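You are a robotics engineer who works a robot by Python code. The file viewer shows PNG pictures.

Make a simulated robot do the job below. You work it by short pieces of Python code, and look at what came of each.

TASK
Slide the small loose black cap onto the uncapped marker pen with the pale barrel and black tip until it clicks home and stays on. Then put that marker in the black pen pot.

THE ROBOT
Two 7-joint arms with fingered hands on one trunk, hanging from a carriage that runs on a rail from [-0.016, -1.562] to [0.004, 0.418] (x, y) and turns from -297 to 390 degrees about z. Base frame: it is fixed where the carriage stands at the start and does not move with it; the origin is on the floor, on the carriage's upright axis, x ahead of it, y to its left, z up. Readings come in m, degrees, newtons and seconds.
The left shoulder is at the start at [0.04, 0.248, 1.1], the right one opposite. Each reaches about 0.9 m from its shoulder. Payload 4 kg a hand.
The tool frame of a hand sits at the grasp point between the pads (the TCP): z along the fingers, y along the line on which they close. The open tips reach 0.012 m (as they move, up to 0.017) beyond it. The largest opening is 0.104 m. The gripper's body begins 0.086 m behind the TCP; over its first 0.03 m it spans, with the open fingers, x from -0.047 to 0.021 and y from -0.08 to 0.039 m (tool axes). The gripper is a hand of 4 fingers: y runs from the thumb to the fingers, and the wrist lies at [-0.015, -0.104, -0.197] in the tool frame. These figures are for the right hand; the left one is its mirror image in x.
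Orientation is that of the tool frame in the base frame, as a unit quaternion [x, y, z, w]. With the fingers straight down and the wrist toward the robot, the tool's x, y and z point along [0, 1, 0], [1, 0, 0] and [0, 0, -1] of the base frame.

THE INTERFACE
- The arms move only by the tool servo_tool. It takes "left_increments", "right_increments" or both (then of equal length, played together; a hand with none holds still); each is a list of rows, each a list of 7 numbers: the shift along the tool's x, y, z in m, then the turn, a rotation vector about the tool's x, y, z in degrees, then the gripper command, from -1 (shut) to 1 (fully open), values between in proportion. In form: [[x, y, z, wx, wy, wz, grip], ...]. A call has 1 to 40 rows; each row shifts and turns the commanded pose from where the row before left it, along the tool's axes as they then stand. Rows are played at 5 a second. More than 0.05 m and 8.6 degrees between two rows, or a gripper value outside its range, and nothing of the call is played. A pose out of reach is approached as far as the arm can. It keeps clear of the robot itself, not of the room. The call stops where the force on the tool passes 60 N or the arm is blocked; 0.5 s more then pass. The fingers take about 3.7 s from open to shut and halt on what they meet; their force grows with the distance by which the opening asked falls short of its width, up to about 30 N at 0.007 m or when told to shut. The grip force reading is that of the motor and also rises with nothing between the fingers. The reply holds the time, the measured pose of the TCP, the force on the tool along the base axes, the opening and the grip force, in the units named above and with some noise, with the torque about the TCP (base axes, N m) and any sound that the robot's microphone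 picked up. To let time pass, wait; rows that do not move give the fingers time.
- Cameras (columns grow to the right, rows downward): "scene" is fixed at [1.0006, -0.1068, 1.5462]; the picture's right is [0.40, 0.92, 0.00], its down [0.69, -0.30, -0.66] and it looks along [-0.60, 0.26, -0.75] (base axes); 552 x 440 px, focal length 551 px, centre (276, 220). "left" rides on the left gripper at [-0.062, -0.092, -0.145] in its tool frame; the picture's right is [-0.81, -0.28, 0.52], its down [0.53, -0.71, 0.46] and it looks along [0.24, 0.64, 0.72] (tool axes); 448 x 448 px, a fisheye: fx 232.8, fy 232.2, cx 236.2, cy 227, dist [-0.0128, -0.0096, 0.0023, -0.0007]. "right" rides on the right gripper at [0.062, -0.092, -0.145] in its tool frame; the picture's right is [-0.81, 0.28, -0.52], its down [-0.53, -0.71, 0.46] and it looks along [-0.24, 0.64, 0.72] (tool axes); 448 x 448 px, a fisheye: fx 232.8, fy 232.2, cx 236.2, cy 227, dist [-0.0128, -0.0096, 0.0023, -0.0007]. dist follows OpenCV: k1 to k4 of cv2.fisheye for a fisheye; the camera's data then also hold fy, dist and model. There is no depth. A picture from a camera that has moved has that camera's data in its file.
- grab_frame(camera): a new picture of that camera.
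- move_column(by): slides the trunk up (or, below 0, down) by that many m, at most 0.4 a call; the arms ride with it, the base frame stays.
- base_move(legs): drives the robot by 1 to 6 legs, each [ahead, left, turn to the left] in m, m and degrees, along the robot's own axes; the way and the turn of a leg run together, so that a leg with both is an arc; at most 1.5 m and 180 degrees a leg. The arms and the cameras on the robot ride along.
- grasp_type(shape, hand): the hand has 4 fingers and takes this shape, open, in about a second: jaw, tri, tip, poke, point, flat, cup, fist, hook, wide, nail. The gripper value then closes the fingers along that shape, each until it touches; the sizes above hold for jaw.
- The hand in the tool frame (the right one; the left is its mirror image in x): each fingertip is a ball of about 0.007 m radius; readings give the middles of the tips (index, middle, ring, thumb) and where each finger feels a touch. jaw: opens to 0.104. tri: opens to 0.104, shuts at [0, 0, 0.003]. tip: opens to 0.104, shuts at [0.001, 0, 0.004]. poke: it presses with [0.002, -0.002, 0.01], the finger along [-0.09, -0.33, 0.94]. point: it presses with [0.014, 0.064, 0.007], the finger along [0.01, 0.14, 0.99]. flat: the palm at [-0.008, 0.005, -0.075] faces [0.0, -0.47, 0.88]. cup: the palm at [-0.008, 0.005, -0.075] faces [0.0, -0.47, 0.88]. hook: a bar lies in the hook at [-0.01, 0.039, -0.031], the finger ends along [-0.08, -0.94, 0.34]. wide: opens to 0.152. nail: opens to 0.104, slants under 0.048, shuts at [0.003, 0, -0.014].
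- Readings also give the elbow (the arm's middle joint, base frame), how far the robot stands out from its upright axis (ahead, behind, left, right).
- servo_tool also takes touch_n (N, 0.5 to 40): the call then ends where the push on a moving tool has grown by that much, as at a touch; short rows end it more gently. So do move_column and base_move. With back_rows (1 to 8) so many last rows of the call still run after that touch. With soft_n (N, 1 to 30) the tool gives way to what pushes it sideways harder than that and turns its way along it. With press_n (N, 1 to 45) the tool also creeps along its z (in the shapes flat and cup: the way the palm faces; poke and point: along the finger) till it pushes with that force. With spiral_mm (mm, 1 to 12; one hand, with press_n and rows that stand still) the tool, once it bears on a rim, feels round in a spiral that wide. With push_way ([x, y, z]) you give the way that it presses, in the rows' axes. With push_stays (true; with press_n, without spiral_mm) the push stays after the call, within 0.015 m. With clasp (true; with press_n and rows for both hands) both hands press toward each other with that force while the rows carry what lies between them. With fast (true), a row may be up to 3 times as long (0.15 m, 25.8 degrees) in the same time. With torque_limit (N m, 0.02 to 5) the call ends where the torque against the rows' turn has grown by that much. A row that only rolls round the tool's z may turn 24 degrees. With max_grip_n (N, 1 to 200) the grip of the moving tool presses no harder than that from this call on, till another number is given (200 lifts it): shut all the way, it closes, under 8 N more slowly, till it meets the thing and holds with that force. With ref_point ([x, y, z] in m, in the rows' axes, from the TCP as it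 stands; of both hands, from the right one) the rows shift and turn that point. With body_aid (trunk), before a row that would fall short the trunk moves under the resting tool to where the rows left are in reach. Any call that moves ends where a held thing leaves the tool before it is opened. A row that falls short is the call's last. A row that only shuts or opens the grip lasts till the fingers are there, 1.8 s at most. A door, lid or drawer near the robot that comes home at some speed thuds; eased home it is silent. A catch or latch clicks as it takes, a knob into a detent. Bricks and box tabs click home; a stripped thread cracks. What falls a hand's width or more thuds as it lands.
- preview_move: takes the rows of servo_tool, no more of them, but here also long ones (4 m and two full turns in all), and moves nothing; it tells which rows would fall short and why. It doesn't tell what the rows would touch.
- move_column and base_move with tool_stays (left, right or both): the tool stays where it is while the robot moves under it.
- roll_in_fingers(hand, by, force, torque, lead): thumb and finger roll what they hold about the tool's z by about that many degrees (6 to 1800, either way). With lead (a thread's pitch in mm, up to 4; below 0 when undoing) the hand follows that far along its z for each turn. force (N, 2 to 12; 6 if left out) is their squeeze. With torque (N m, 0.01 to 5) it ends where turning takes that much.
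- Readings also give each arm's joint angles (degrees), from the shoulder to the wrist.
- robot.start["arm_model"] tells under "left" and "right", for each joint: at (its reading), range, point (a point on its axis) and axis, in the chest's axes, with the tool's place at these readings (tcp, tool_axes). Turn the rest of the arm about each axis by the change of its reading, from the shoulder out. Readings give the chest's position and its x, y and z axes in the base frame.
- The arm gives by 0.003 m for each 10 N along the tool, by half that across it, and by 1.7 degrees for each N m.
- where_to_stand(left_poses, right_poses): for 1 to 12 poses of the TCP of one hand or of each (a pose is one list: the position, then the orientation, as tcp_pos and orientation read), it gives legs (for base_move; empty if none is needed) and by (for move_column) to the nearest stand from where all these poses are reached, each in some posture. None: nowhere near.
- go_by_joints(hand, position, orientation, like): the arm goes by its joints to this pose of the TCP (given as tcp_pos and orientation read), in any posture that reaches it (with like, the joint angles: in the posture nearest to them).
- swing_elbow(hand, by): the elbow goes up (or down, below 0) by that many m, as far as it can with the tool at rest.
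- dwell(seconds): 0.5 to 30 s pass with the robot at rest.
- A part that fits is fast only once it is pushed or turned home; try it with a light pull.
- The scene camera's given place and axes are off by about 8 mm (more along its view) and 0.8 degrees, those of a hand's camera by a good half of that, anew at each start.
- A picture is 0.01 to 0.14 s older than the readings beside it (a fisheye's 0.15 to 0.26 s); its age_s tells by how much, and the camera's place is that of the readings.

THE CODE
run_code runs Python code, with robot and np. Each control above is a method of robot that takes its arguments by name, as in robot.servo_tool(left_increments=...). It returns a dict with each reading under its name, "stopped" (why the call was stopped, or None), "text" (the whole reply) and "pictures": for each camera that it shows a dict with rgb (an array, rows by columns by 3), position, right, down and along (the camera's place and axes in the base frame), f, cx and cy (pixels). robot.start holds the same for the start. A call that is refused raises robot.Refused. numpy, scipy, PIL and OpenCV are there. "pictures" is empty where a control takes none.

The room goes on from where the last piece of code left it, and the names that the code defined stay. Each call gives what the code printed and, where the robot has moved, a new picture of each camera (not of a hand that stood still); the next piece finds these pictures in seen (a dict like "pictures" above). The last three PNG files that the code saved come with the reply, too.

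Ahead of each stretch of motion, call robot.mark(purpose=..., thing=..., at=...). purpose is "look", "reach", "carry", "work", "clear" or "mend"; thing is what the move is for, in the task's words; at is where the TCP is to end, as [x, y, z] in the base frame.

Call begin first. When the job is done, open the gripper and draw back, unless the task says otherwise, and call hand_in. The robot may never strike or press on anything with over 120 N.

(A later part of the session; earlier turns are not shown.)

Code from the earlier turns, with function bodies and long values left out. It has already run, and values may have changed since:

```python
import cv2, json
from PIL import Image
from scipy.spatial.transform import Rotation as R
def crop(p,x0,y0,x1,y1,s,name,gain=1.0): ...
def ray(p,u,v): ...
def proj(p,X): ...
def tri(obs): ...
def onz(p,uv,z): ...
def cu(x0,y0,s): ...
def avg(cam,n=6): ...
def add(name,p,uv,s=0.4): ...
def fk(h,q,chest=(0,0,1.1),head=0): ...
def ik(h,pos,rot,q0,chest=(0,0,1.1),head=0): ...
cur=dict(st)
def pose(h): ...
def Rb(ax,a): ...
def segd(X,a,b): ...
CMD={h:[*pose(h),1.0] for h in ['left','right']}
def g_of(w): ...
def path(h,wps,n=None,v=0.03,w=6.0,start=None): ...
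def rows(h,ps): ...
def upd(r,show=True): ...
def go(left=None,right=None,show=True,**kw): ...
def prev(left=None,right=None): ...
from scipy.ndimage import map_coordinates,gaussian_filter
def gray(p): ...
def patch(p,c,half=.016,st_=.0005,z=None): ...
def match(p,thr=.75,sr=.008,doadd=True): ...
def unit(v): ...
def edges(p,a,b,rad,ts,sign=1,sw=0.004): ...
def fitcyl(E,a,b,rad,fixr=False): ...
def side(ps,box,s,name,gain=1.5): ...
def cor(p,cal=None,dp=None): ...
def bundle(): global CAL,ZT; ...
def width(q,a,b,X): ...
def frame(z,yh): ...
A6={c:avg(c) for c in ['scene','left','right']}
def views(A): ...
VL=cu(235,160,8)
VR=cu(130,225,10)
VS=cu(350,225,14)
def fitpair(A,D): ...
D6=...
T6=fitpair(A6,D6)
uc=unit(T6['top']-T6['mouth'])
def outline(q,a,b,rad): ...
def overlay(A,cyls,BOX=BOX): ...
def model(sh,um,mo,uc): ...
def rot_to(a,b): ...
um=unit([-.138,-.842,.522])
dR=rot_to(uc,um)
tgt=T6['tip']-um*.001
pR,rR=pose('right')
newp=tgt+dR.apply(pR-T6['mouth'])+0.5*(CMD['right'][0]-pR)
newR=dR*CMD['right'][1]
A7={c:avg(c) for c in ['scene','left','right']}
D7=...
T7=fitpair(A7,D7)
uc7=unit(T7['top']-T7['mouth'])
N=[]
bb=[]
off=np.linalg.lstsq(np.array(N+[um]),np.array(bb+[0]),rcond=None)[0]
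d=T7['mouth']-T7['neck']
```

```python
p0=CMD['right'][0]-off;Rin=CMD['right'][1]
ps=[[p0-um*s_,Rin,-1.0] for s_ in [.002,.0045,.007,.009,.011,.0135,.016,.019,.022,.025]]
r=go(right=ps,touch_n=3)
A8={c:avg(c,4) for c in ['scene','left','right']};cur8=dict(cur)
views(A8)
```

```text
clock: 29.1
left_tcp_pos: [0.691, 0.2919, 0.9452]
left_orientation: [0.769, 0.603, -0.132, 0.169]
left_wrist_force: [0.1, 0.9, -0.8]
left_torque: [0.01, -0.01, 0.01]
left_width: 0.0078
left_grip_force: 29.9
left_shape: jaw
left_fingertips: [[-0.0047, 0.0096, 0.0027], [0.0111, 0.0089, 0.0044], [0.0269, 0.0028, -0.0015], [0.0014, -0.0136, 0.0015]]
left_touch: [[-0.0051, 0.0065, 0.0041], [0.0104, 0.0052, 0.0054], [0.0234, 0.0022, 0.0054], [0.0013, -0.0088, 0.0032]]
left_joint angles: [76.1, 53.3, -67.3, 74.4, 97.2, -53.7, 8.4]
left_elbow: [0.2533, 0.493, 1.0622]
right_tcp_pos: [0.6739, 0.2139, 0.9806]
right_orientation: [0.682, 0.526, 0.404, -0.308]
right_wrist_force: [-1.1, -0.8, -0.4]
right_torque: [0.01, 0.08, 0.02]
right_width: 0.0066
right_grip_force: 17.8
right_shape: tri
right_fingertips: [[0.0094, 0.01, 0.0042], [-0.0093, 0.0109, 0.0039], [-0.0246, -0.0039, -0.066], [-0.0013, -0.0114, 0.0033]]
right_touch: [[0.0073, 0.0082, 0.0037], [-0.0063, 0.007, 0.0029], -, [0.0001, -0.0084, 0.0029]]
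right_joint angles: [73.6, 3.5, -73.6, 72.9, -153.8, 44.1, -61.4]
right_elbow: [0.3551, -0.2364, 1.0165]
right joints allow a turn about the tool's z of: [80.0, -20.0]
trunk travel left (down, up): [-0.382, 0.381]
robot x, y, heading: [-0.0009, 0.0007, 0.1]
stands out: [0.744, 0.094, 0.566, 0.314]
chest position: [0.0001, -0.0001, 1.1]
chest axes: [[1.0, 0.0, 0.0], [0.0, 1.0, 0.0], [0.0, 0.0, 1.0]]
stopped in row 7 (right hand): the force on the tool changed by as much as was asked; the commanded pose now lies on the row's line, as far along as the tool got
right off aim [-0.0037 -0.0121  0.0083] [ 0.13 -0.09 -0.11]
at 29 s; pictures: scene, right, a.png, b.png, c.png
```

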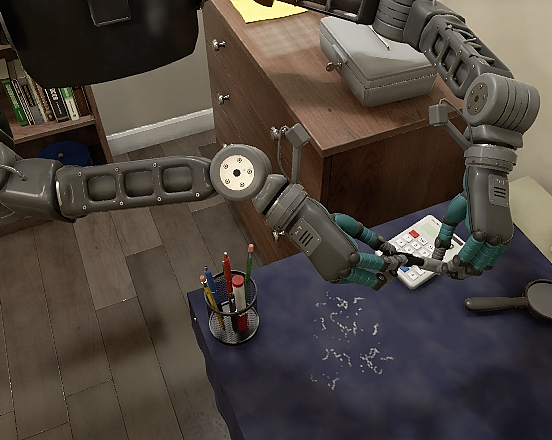

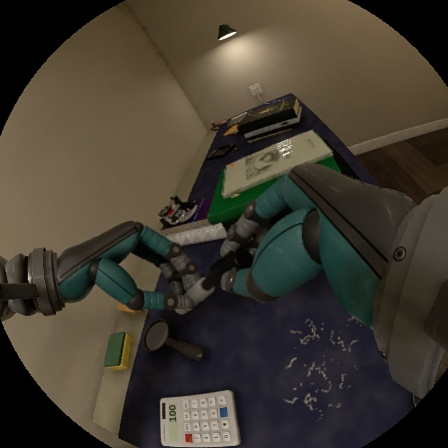

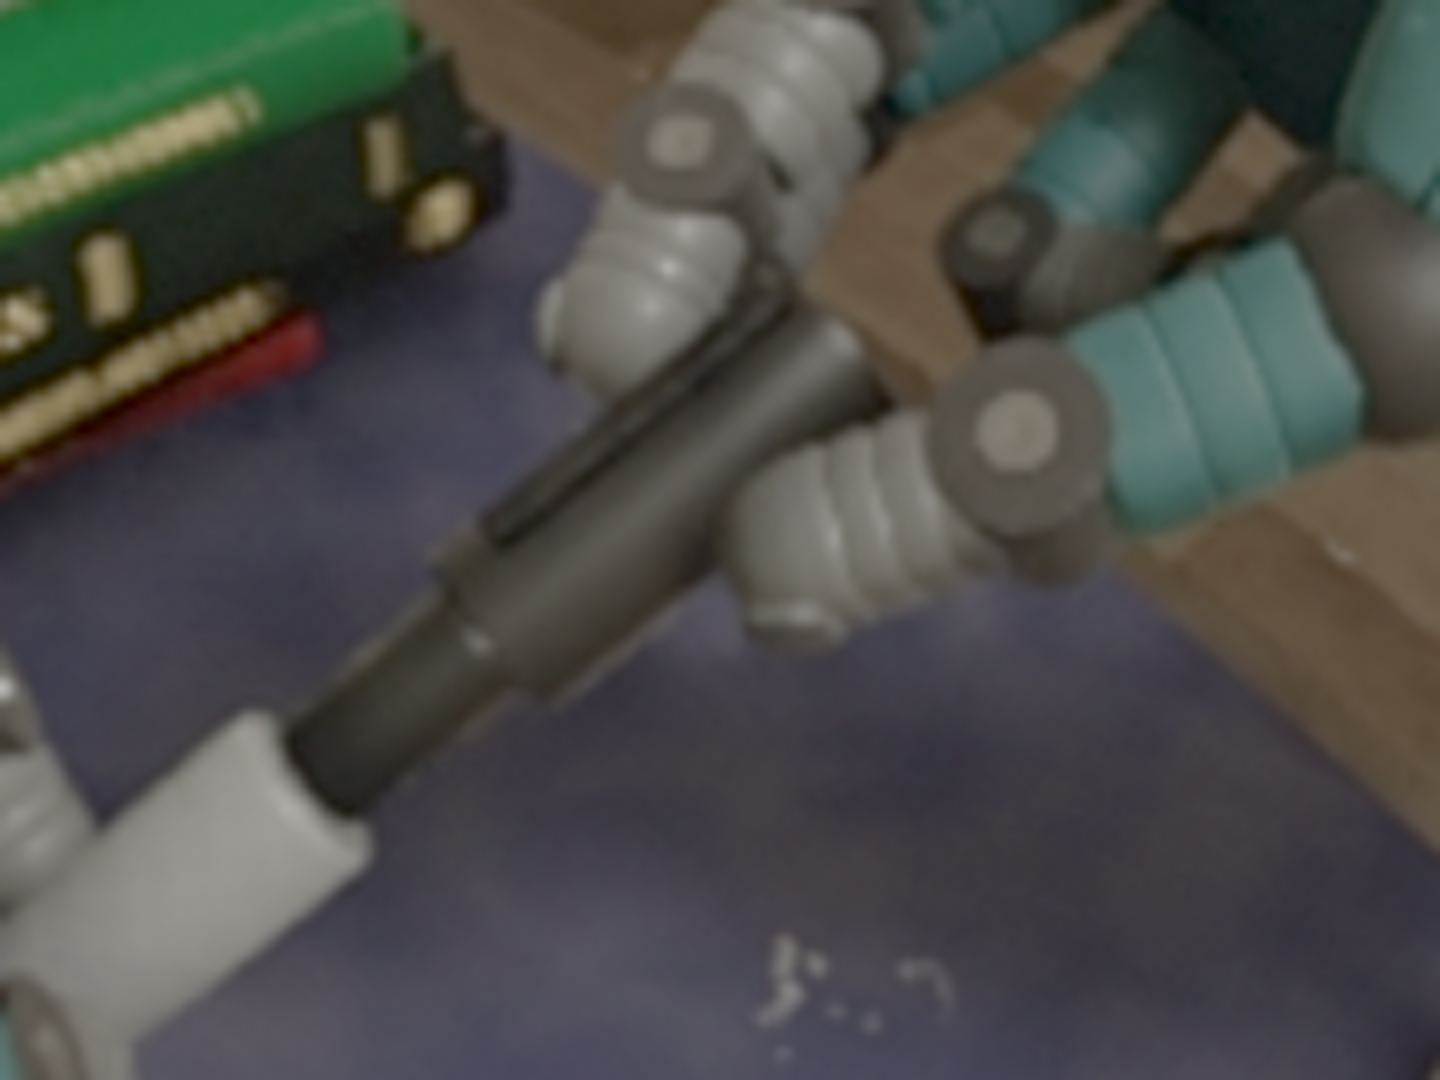

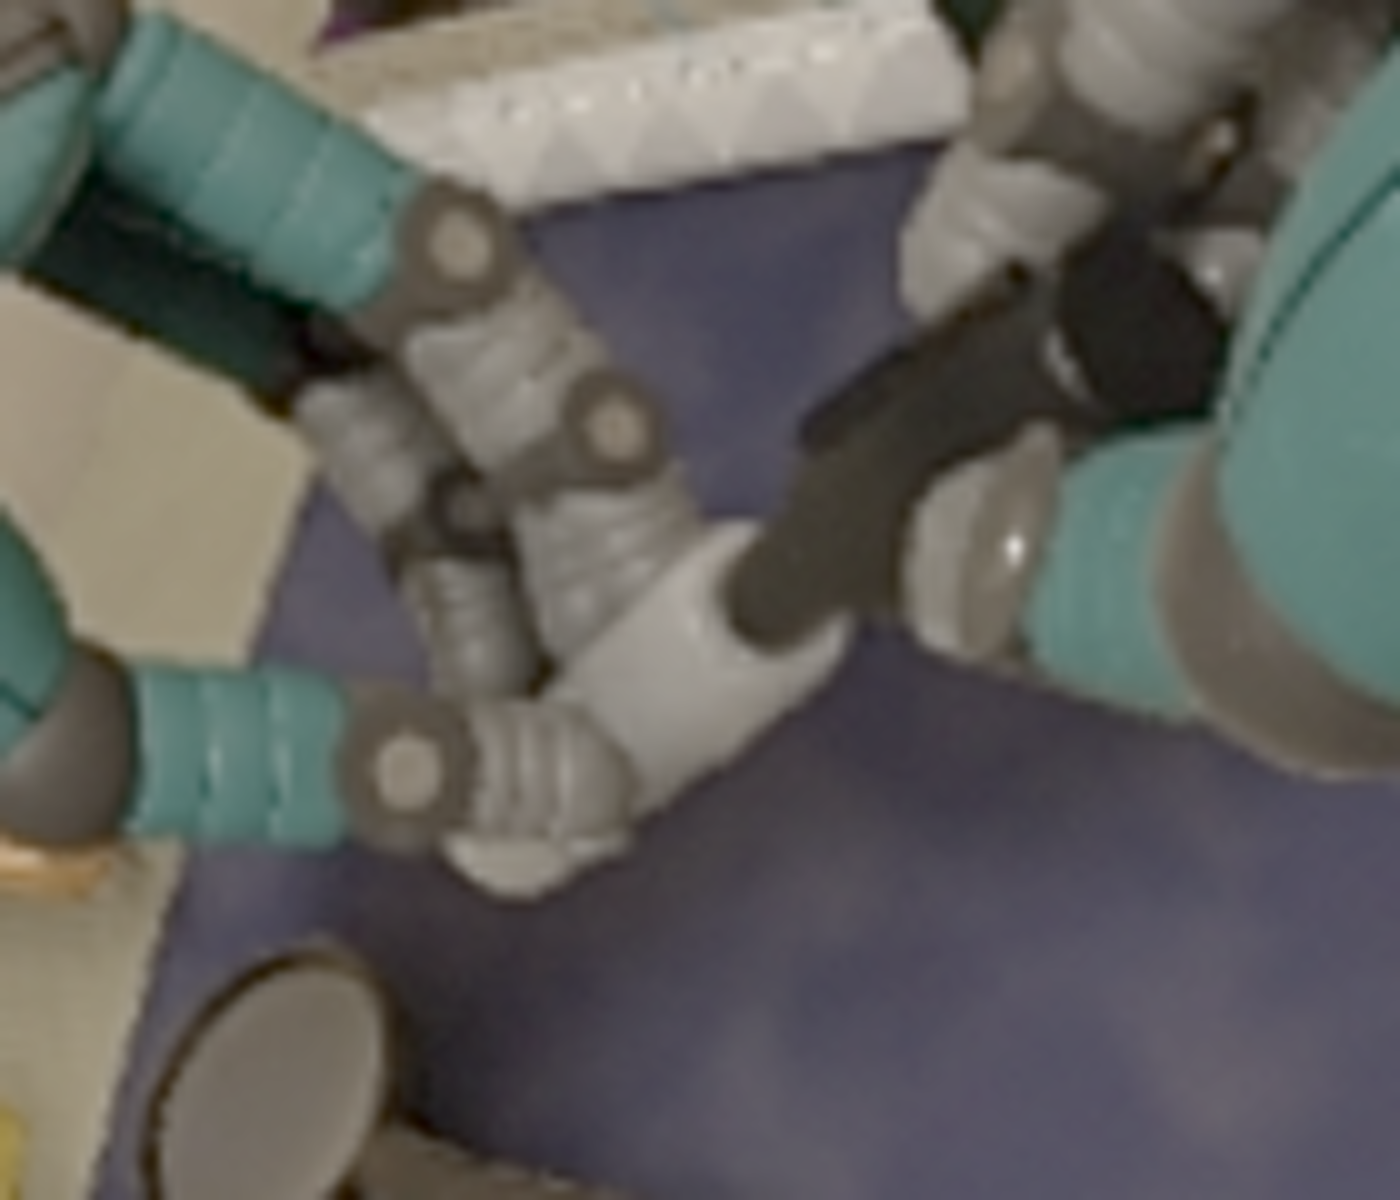

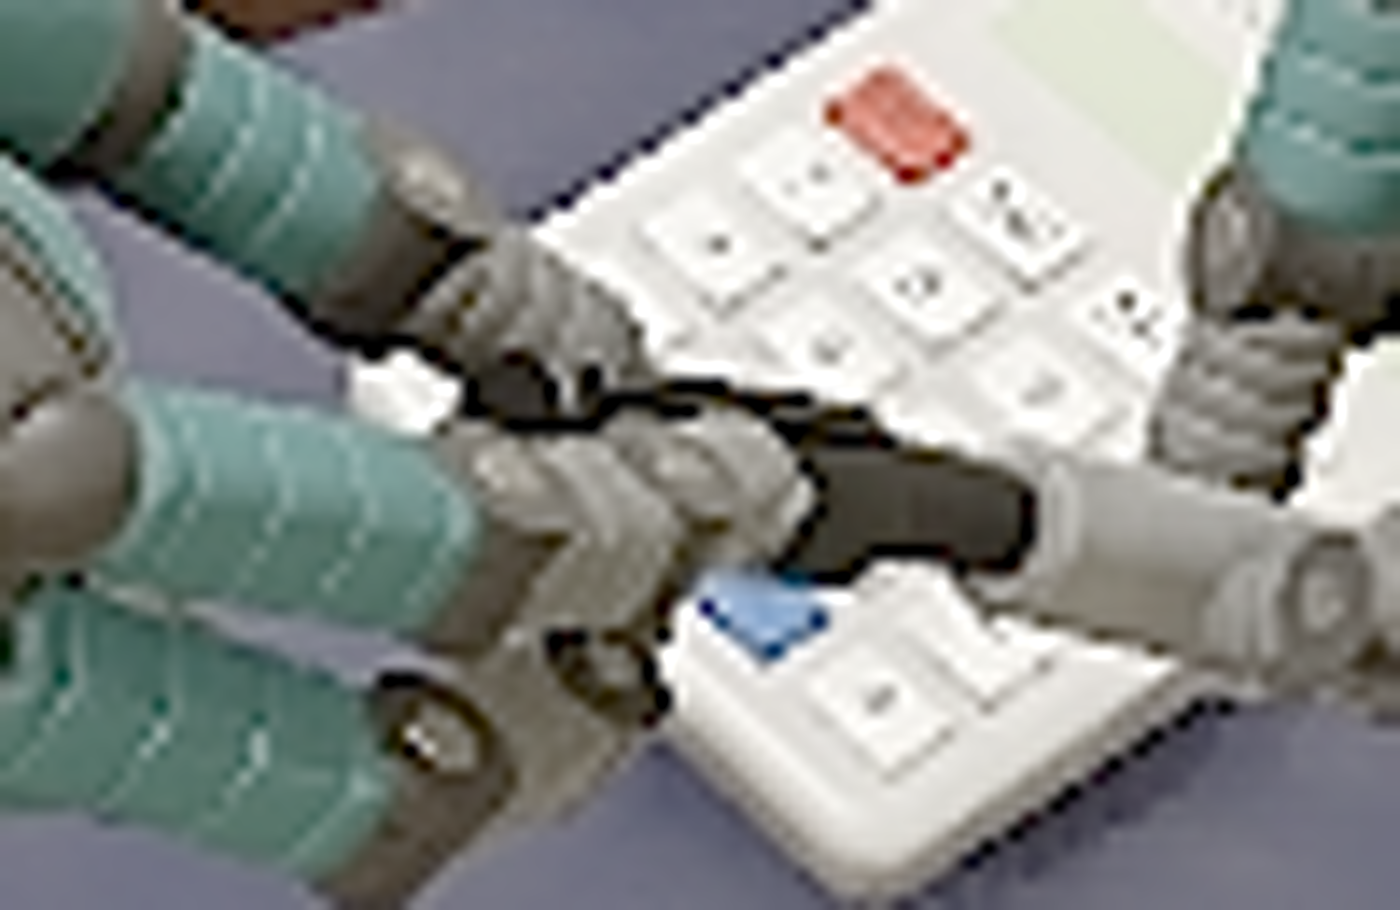

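```python
A8={c:avg(c,10) for c in ['scene','left','right']}
def rect(p,c,u,al=(-.045,.05),hw=.014,st_=.0001):
    q=cor(p);n=unit(np.cross(c-q['position'],u))
    s_=np.arange(al[0],al[1],st_);t=np.arange(-hw,hw+1e-9,st_);ss,tt=np.meshgrid(s_,t)
    uv=proj(q,c+ss.reshape(-1,1)*u+tt.reshape(-1,1)*n)
    im=np.stack([map_coordinates(p['rgb'][:,:,k],[uv[:,1],uv[:,0]],order=3).reshape(ss.shape) for k in range(3)],2)
    return im,s_,t,n
def rects(A,c,u,name='a.png',al=(-.045,.05)):
    ims=[];out={}
    for cam in ['left','scene','right']:
        im,s_,t,n=rect(A[cam],c,u,al);out[cam]=(im,s_,t,n);print(cam,'down =',n)
        v=(255*(im.clip(0,255)/(130 if cam!='scene' else 255)).clip(0,1)**(1/1.7)).astype(np.uint8)
        v[len(t)//2,::8]=[255,0,0];v[::6,int(-al[0]/.0001)]=[255,0,0];ims.append(v)
    Image.fromarray(cv2.resize(np.concatenate(ims,0),None,fx=1.5,fy=1.5)).save(name);return out
T8=fitpair(A8,{'neck':[(484,629),None,(857,503)],'sh':[(316,780),(785,598),(995,527)]})
O=rects(A8,T8['neck'],um)
def prof(O,cam,s0,s1,rad,mode):
    im,s_,t,n=O[cam];m=(s_>=s0)&(s_<=s1);pr=im[:,m].mean(1)
    f=pr.mean(1) if mode=='g' else pr[:,2]-pr[:,:2].mean(1)
    d=np.abs(np.gradient(gaussian_filter(f,2)));e=[]
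    for sg in (-1,1):
        k=np.abs(t-sg*rad)<.0022;e.append(t[k][d[k].argmax()])
    print(cam,s0,s1,'edges mm',np.round(np.array(e)*1000,2),'mid',round(500*(e[0]+e[1]),2),'dia',round(1000*(e[1]-e[0]),2))
prof(O,'left',-.04,-.034,.009,'g');prof(O,'left',-.03,-.024,.009,'g');prof(O,'left',-.017,-.011,.0055,'b');prof(O,'left',-.008,-.003,.0055,'b');prof(O,'left',.0015,.005,.0084,'b');prof(O,'left',.008,.014,.0084,'b');prof(O,'left',.014,.02,.0084,'b')
prof(O,'scene',-.04,-.03,.009,'g');prof(O,'scene',-.016,-.009,.0055,'g');prof(O,'scene',-.002,.004,.0084,'g');prof(O,'scene',.004,.01,.0084,'g')
```

```text
neck [0.6817 0.2419 0.9646] [0.0001, 0.0001]
sh [0.6845 0.2585 0.9538] [0.0011, 0.0014, 0.0007]
left down = [-0.8506 -0.1692 -0.4978]
scene down = [-0.6121  0.4867  0.6232]
right down = [-0.5418 -0.377  -0.7513]
left -0.04 -0.034 edges mm [-8.4  9.6] mid 0.6 dia 18.0
left -0.03 -0.024 edges mm [-8.5  9.6] mid 0.55 dia 18.1
left -0.017 -0.011 edges mm [-5.8  6.3] mid 0.25 dia 12.1
left -0.008 -0.003 edges mm [-5.9  6.7] mid 0.4 dia 12.6
left 0.0015 0.005 edges mm [-8.4 10.2] mid 0.9 dia 18.6
left 0.008 0.014 edges mm [-8.  10.6] mid 1.3 dia 18.6
left 0.014 0.02 edges mm [-8.  10.4] mid 1.2 dia 18.4
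scene -0.04 -0.03 edges mm [-8.7  8.7] mid -0.0 dia 17.4
scene -0.016 -0.009 edges mm [-4.7  6.8] mid 1.05 dia 11.5
scene -0.002 0.004 edges mm [-8.3  9. ] mid 0.35 dia 17.3
scene 0.004 0.01 edges mm [-8.9  9.2] mid 0.15 dia 18.1
at 29 s; pictures: a.png
```

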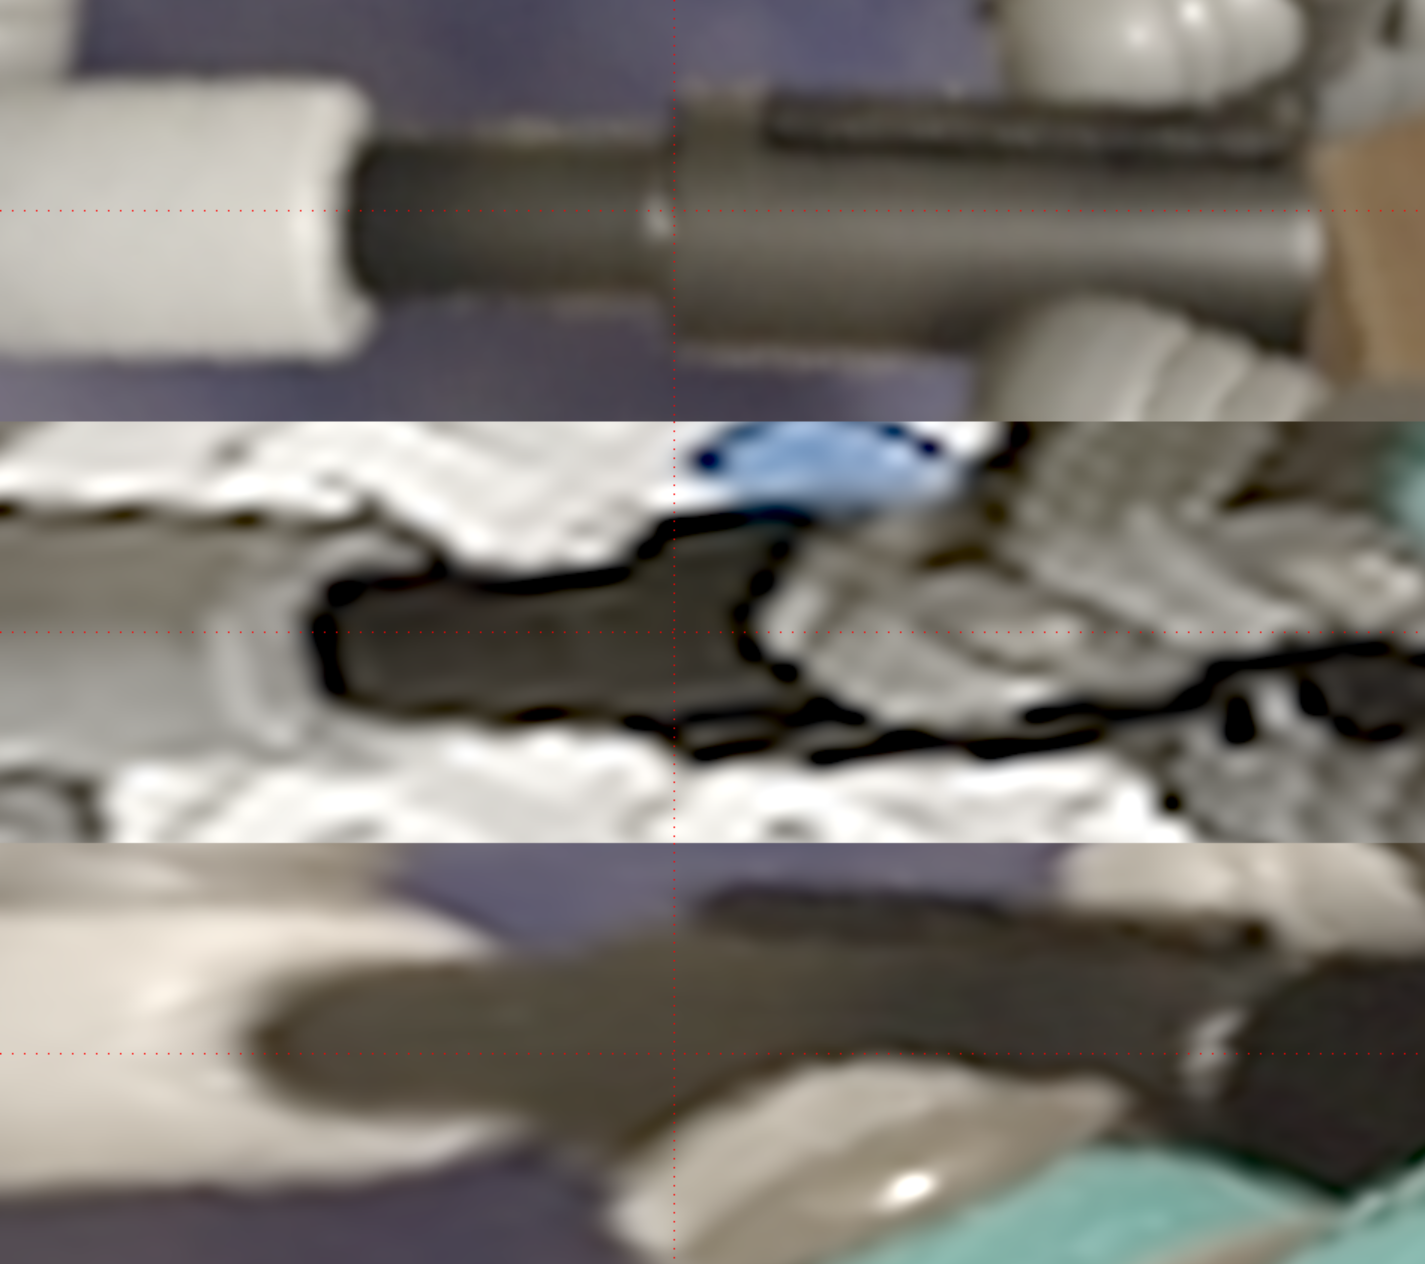

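```python
nL,nS=O['left'][3],O['scene'][3]
def lat(a,b): return np.linalg.solve(np.array([nL,nS,um]),[a,b,0])
off=lat(.0007,-.0009);print(off)
uc8=unit(um+lat(.015,-.02));um8=unit(um+lat(-.006,.02));print(uc8,um8)
pR,rR=pose('right');CMD['right']=[p0-um*((p0-pR)@um),Rin,-1.0]
dR=rot_to(uc8,um8);mo=CMD['right'][0]-uc8*.032
newp=mo+dR.apply(CMD['right'][0]-mo)-off+um*.0008;newR=dR*Rin
r=go(right=path('right',[(newp,newR,-1)],n=2),show=False)
print(cur['left_tcp_pos'],cur['right_tcp_pos'],cur['right_wrist_force'],cur['left_wrist_force'])
A9={c:avg(c,10) for c in ['scene','left','right']}
O=rects(A9,T8['neck'],um)
def profs(O):
    prof(O,'left',-.04,-.034,.009,'g');prof(O,'left',-.03,-.024,.009,'g');prof(O,'left',-.017,-.011,.0055,'b');prof(O,'left',-.008,-.003,.0055,'b');prof(O,'left',.003,.006,.0084,'b');prof(O,'left',.008,.014,.0084,'b');prof(O,'left',.014,.02,.0084,'b')
    prof(O,'scene',-.04,-.03,.009,'g');prof(O,'scene',-.014,-.006,.0055,'g');prof(O,'scene',-.001,.004,.0084,'g');prof(O,'scene',.004,.01,.0084,'g')
profs(O)
```

```text
[-0.0001 -0.0006 -0.001 ]
[-0.1395 -0.8554  0.4989] [-0.1435 -0.8298  0.5392]
right off aim [-0.0016  0.0019  0.0001] [-0.12  0.09  0.27]
[0.691, 0.2921, 0.9453] [0.6738, 0.216, 0.983] [-0.5, -0.4, -0.3] [-0.3, 0.2, -0.8]
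left down = [-0.8504 -0.1694 -0.498 ]
scene down = [-0.6121  0.4867  0.6232]
right down = [-0.5996 -0.3484 -0.7205]
left -0.04 -0.034 edges mm [-8.3  9.8] mid 0.75 dia 18.1
left -0.03 -0.024 edges mm [-8.3  9.8] mid 0.75 dia 18.1
left -0.017 -0.011 edges mm [-5.7  6.9] mid 0.6 dia 12.6
left -0.008 -0.003 edges mm [-5.2  6.9] mid 0.85 dia 12.1
left 0.003 0.006 edges mm [-9.5  9.2] mid -0.15 dia 18.7
left 0.008 0.014 edges mm [-9.4  9.3] mid -0.05 dia 18.7
left 0.014 0.02 edges mm [-9.4  9.3] mid -0.05 dia 18.7
scene -0.04 -0.03 edges mm [-8.4  9.2] mid 0.4 dia 17.6
scene -0.014 -0.006 edges mm [-3.6  7.7] mid 2.05 dia 11.3
scene -0.001 0.004 edges mm [-7.7 10.5] mid 1.4 dia 18.2
scene 0.004 0.01 edges mm [-7.4 10.6] mid 1.6 dia 18.0
at 30 s; pictures: scene, a.png
```

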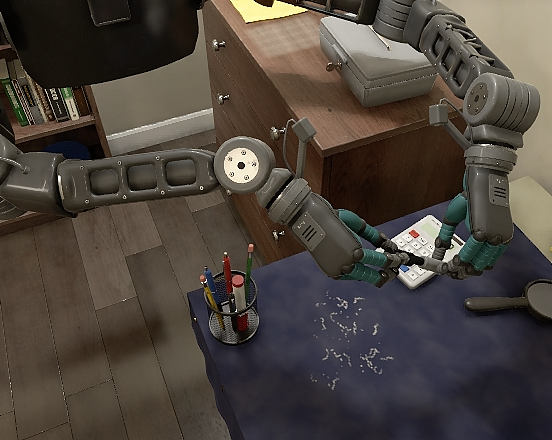

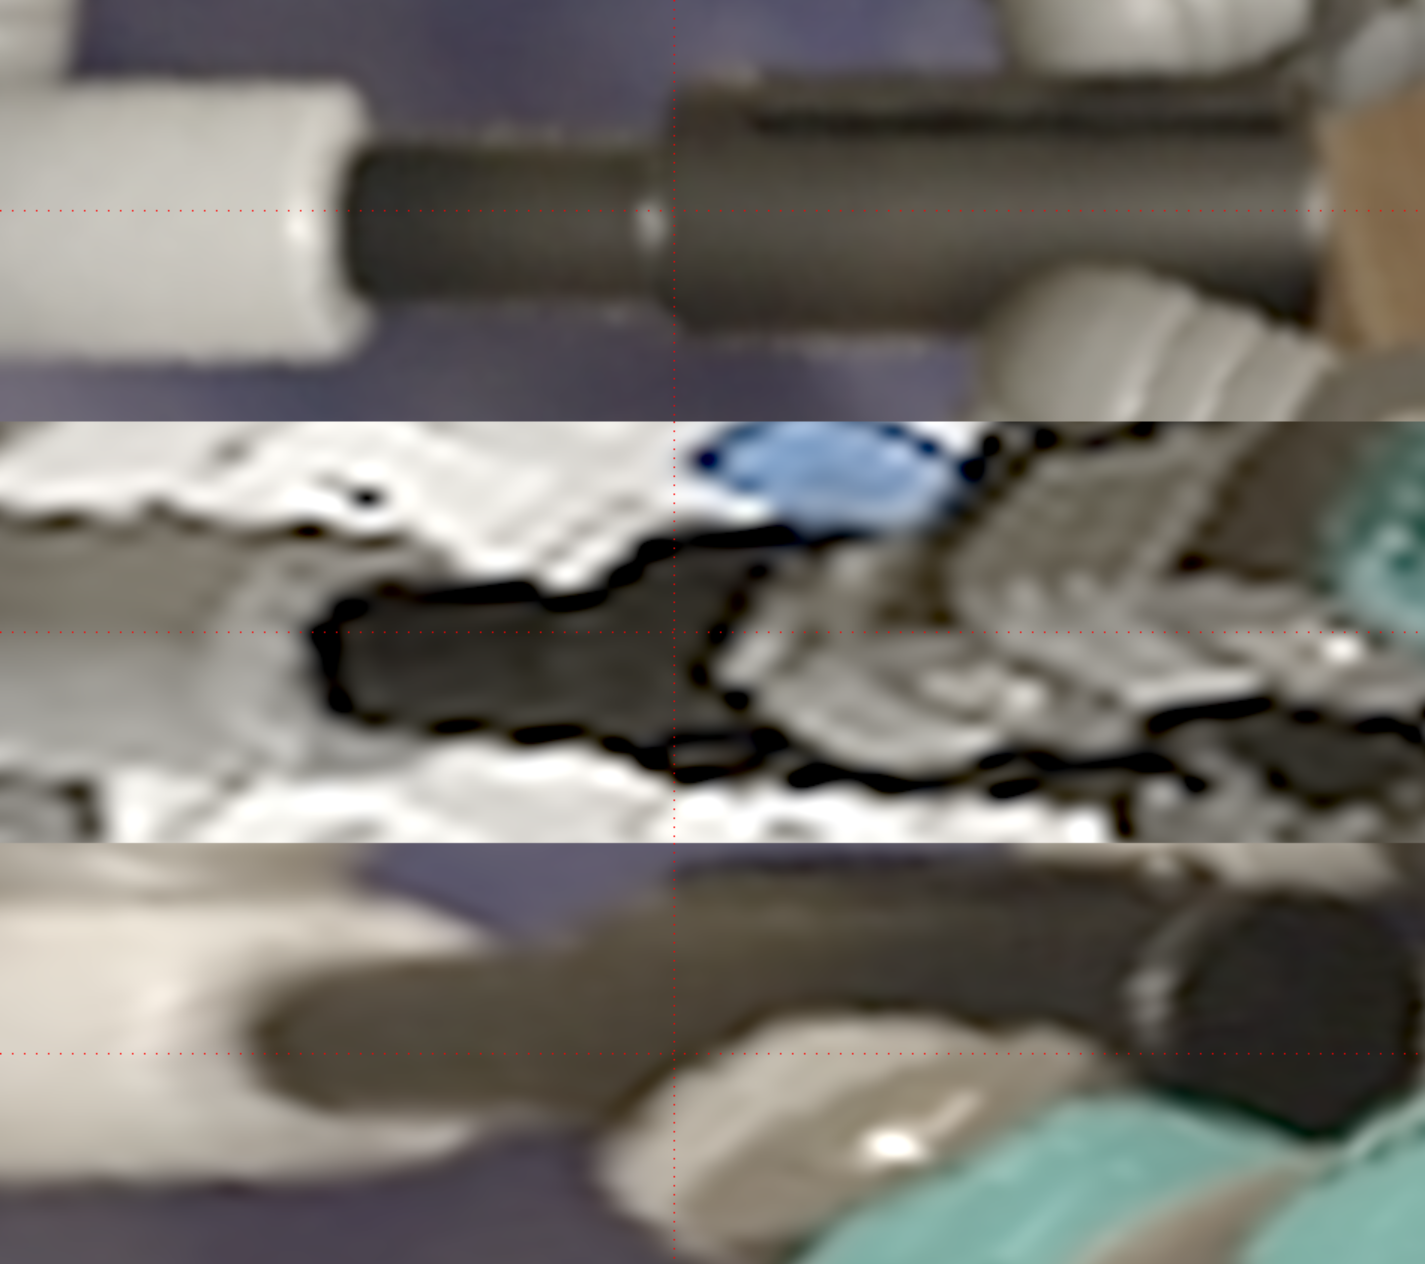

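```python
off=lat(-.00085,-.0010);print(off)
r=go(right=[[CMD['right'][0]-off,CMD['right'][1],-1.0]],show=False)
print(cur['left_tcp_pos'],cur['right_tcp_pos'],cur['right_wrist_force'],cur['left_wrist_force'])
A9={c:avg(c,10) for c in ['scene','left','right']}
O=rects(A9,T8['neck'],um);profs(O)
```

```text
[ 0.0012 -0.0003 -0.0002]
right off aim [-0.0019  0.0002  0.0002] [-0.14 -0.13  0.34]
[0.691, 0.2921, 0.9452] [0.6723, 0.2146, 0.9833] [-0.3, -1.3, 1.3] [-0.9, 0.8, -0.7]
left down = [-0.8505 -0.1693 -0.498 ]
scene down = [-0.6121  0.4867  0.6232]
right down = [-0.5954 -0.3506 -0.7229]
left -0.04 -0.034 edges mm [-8.1 10. ] mid 0.95 dia 18.1
left -0.03 -0.024 edges mm [-8.  10.1] mid 1.05 dia 18.1
left -0.017 -0.011 edges mm [-5.4  7.3] mid 0.95 dia 12.7
left -0.008 -0.003 edges mm [-5.2  7.5] mid 1.15 dia 12.7
left 0.003 0.006 edges mm [-9.5  9.5] mid -0.0 dia 19.0
left 0.008 0.014 edges mm [-9.6  9.2] mid -0.2 dia 18.8
left 0.014 0.02 edges mm [-9.6  9.3] mid -0.15 dia 18.9
scene -0.04 -0.03 edges mm [-8.2  9.7] mid 0.75 dia 17.9
scene -0.014 -0.006 edges mm [-3.3  7.7] mid 2.2 dia 11.0
scene -0.001 0.004 edges mm [-7.1 10.6] mid 1.75 dia 17.7
scene 0.004 0.01 edges mm [-7.  10.6] mid 1.8 dia 17.6
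at 31 s; pictures: scene, a.png
```

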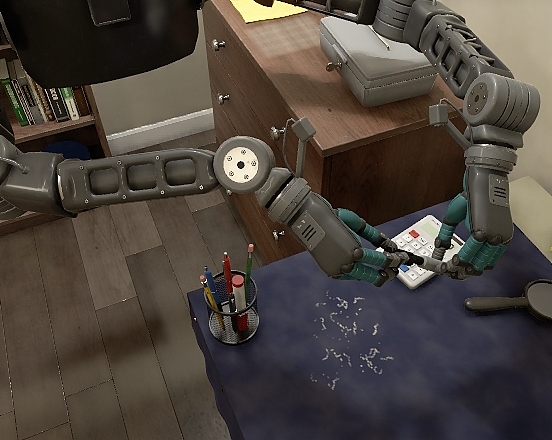

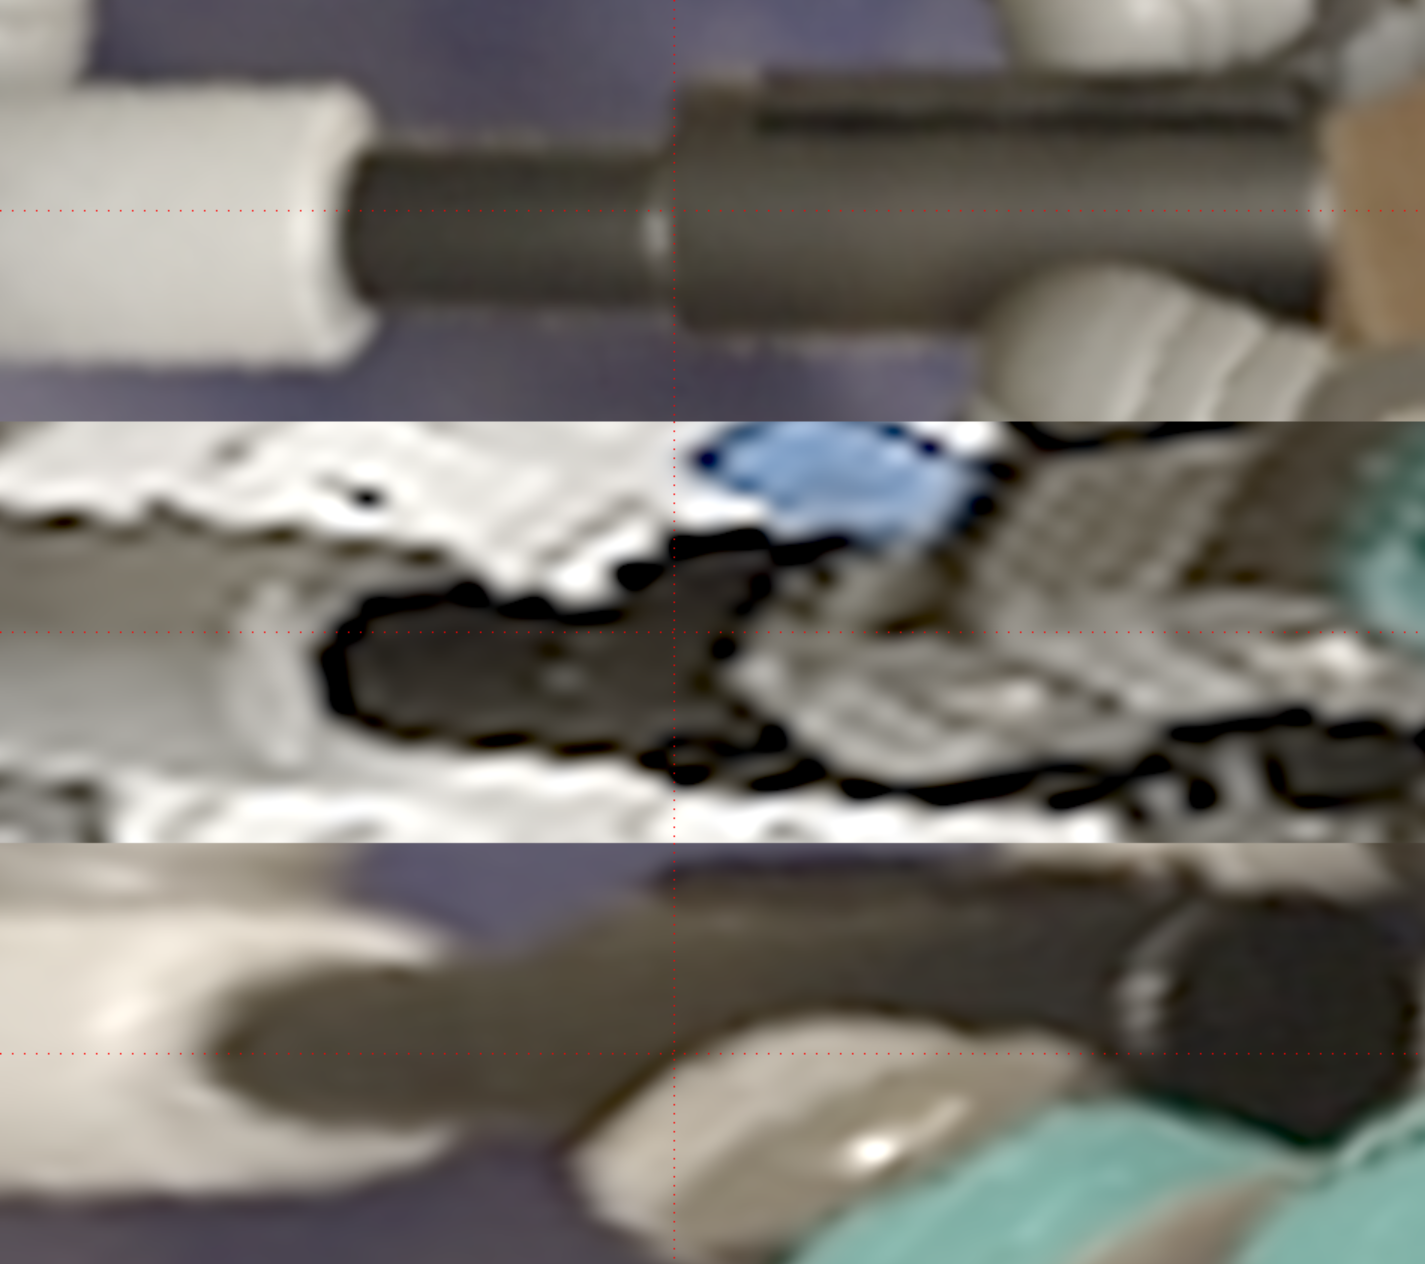

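```python
def step(a,b,ax,dR=None,n=2,**kw):
    """shift the cap by a,b (mm, the two picture normals) and ax mm onto the marker; dR turns it about its mouth"""
    p,Rr_,g=CMD['right'];dR=dR or R.identity();mo=p+Rr_.apply([.0008,-.0008,.032])
    pn=mo+dR.apply(p-mo)+lat(a*1e-3,b*1e-3)-uax*ax*1e-3
    r=go(right=path('right',[(pn,dR*Rr_,g)],n=n),show=False,**kw)
    print(r['stopped'],cur['left_tcp_pos'],cur['right_tcp_pos'],'F right',cur['right_wrist_force'],'left',cur['left_wrist_force'],'axial',round((np.array(cur['right_wrist_force'])-cur['left_wrist_force'])@uax/2,1))
    return r
def look():
    global A9,O
    A9={c:avg(c,8) for c in ['scene','left','right']}
    O=rects(A9,T8['neck'],um);profs(O)
uax=unit(um+lat(.005,.055))
step(1.1,1.2,-2.2,rot_to(unit(um+lat(-.005,.02)),uax));look()
```

```text
right off aim [-0.001   0.0029 -0.0002] [ 0.13 -0.14 -0.24]
None [0.6906, 0.2907, 0.946] [0.6706, 0.2164, 0.9848] F right [0.1, -0.3, -0.3] left [0.2, -0.4, -0.6] axial 0.1
left down = [-0.8513 -0.1685 -0.4968]
scene down = [-0.6121  0.4867  0.6232]
right down = [-0.5958 -0.3504 -0.7227]
left -0.04 -0.034 edges mm [-8.1  9.9] mid 0.9 dia 18.0
left -0.03 -0.024 edges mm [-8.1 10.2] mid 1.05 dia 18.3
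left -0.017 -0.011 edges mm [-5.1  7.7] mid 1.3 dia 12.8
left -0.008 -0.003 edges mm [-4.6  7.7] mid 1.55 dia 12.3
left 0.003 0.006 edges mm [-7.8 10.6] mid 1.4 dia 18.4
left 0.008 0.014 edges mm [-7.7 10.6] mid 1.45 dia 18.3
left 0.014 0.02 edges mm [-7.5 10.6] mid 1.55 dia 18.1
scene -0.04 -0.03 edges mm [-7.9 10.1] mid 1.1 dia 18.0
scene -0.014 -0.006 edges mm [-3.3  7.2] mid 1.95 dia 10.5
scene -0.001 0.004 edges mm [-6.2  9.1] mid 1.45 dia 15.3
scene 0.004 0.01 edges mm [-6.9 10.5] mid 1.8 dia 17.4
at 31 s; pictures: scene, a.png
```

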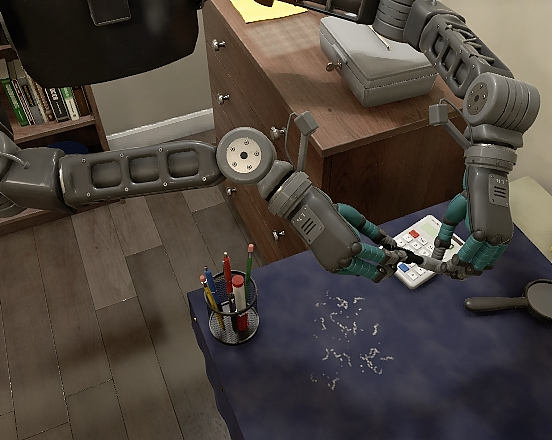

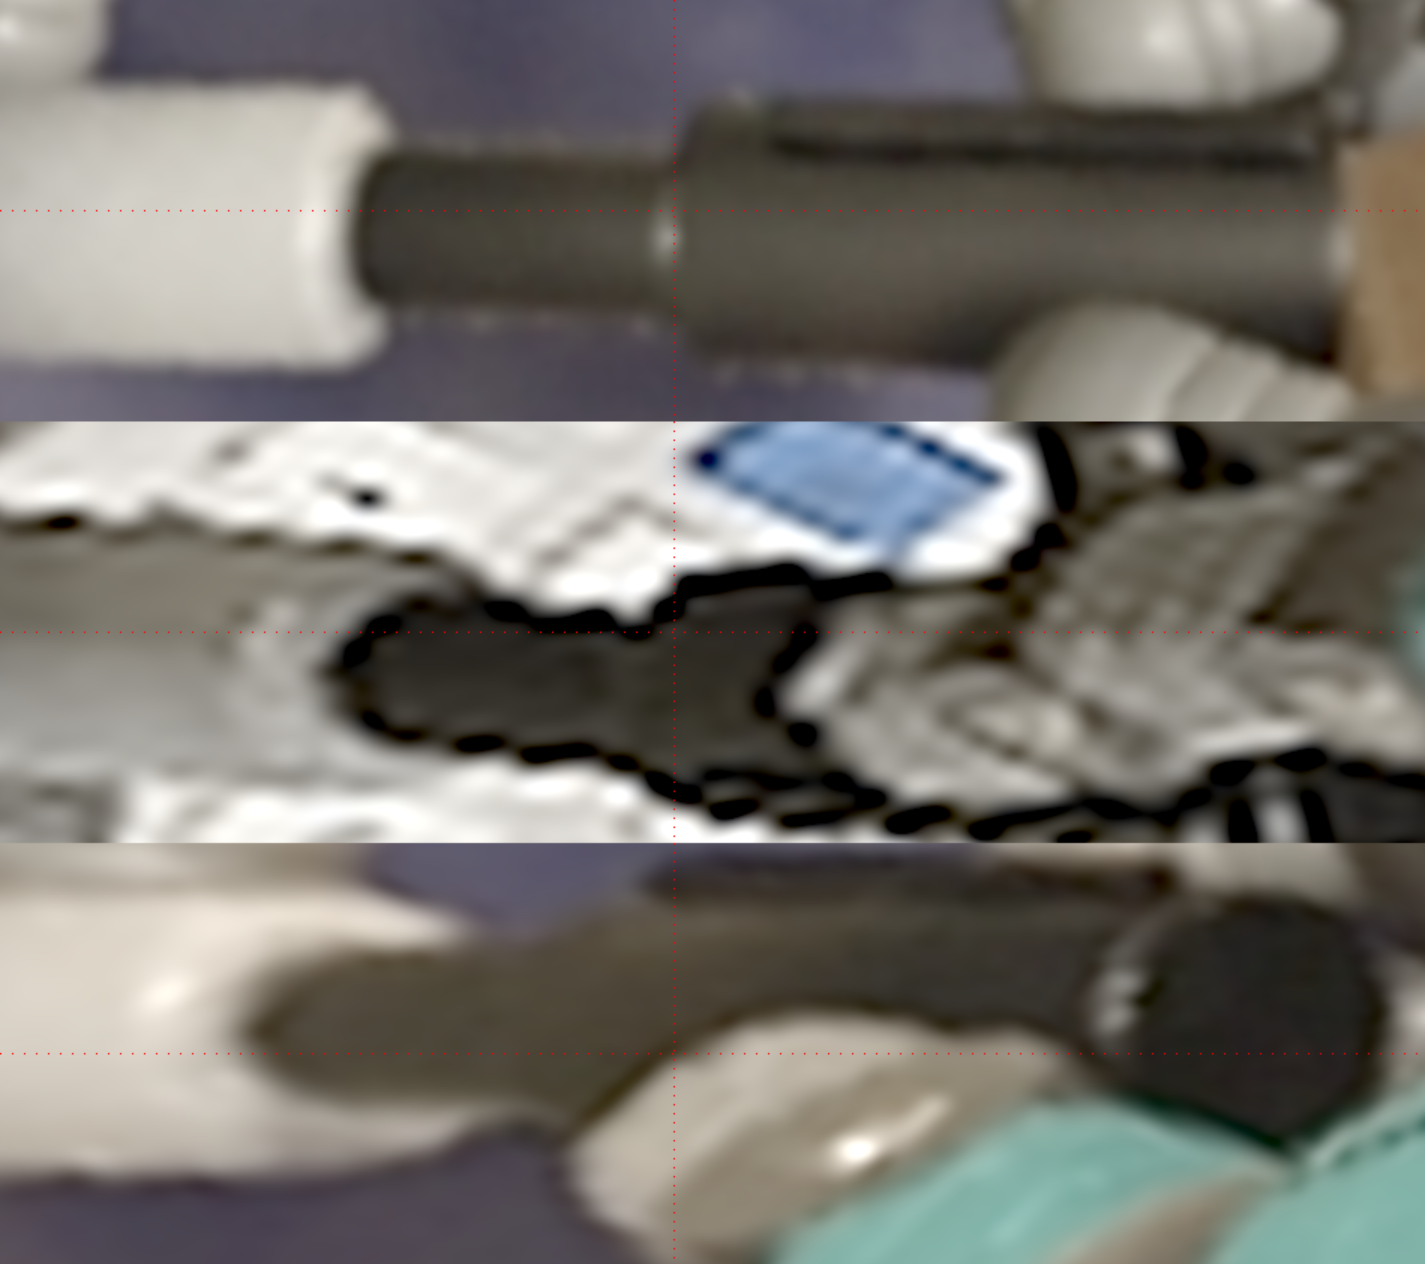

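```python
uax=unit(um+lat(.015,.06))
p0=CMD['right'][0]+lat(.00015,.0003);Rin=CMD['right'][1]
r=go(right=[[p0-uax*s_,Rin,-1.0] for s_ in [.001,.0025,.004,.006,.0085,.011,.0135,.016,.018]],touch_n=4)
A9={c:avg(c,8) for c in ['scene','left','right']}
O2=rects(A9,T8['neck']+lat(.0015,.004),uax)
```

```text
clock: 32.9
left_tcp_pos: [0.6917, 0.2907, 0.9436]
left_orientation: [0.769, 0.603, -0.132, 0.169]
left_wrist_force: [0.4, -0.3, -0.1]
left_torque: [0.05, 0.01, 0.02]
left_width: 0.0056
left_grip_force: 29.7
left_shape: jaw
left_fingertips: [[-0.0082, 0.0106, 0.0044], [0.0111, 0.0089, 0.0044], [0.0267, 0.0011, -0.002], [0.0001, -0.0117, 0.0024]]
left_touch: [[-0.0078, 0.0074, 0.0051], [0.0114, 0.0058, 0.0079], -, [0.0002, -0.0075, 0.0044]]
left_joint angles: [76.1, 53.2, -67.2, 74.2, 97.3, -53.7, 8.1]
left_elbow: [0.2533, 0.493, 1.0622]
right_tcp_pos: [0.6717, 0.218, 0.9831]
right_orientation: [0.699, 0.53, 0.392, -0.276]
right_wrist_force: [-1.0, 0.2, 0.5]
right_torque: [0.01, 0.0, -0.03]
right_width: 0.0072
right_grip_force: 18.0
right_shape: tri
right_fingertips: [[0.0077, 0.0105, 0.0049], [-0.0081, 0.0115, 0.0036], [-0.0246, -0.0039, -0.066], [0.0011, -0.013, 0.0024]]
right_touch: [[0.0059, 0.0087, 0.0039], [-0.0049, 0.0069, 0.0052], -, [0.0009, -0.0072, 0.0029]]
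right_joint angles: [76.6, 2.1, -76.3, 72.5, -153.6, 48.4, -60.3]
right_elbow: [0.3552, -0.2304, 1.0303]
right joints allow a turn about the tool's z of: [70.0, -20.0]
trunk travel left (down, up): [-0.383, 0.38]
robot x, y, heading: [-0.0009, 0.0007, 0.1]
stands out: [0.744, 0.094, 0.565, 0.312]
chest position: [0.0006, 0.0003, 1.1016]
chest axes: [[1.0, 0.0, -0.0001], [0.0, 1.0, 0.0], [0.0001, 0.0, 1.0]]
stopped in row 6 (right hand): the force on the tool changed by as much as was asked; the commanded pose now lies on the row's line, as far along as the tool got
right off aim [-0.0028 -0.0103  0.0079] [ 0.18 -0.05 -0.11]
left down = [-0.862  -0.1408 -0.4869]
scene down = [-0.546  0.551  0.631]
right down = [-0.5766 -0.369  -0.7289]
at 33 s; pictures: scene, a.png
```

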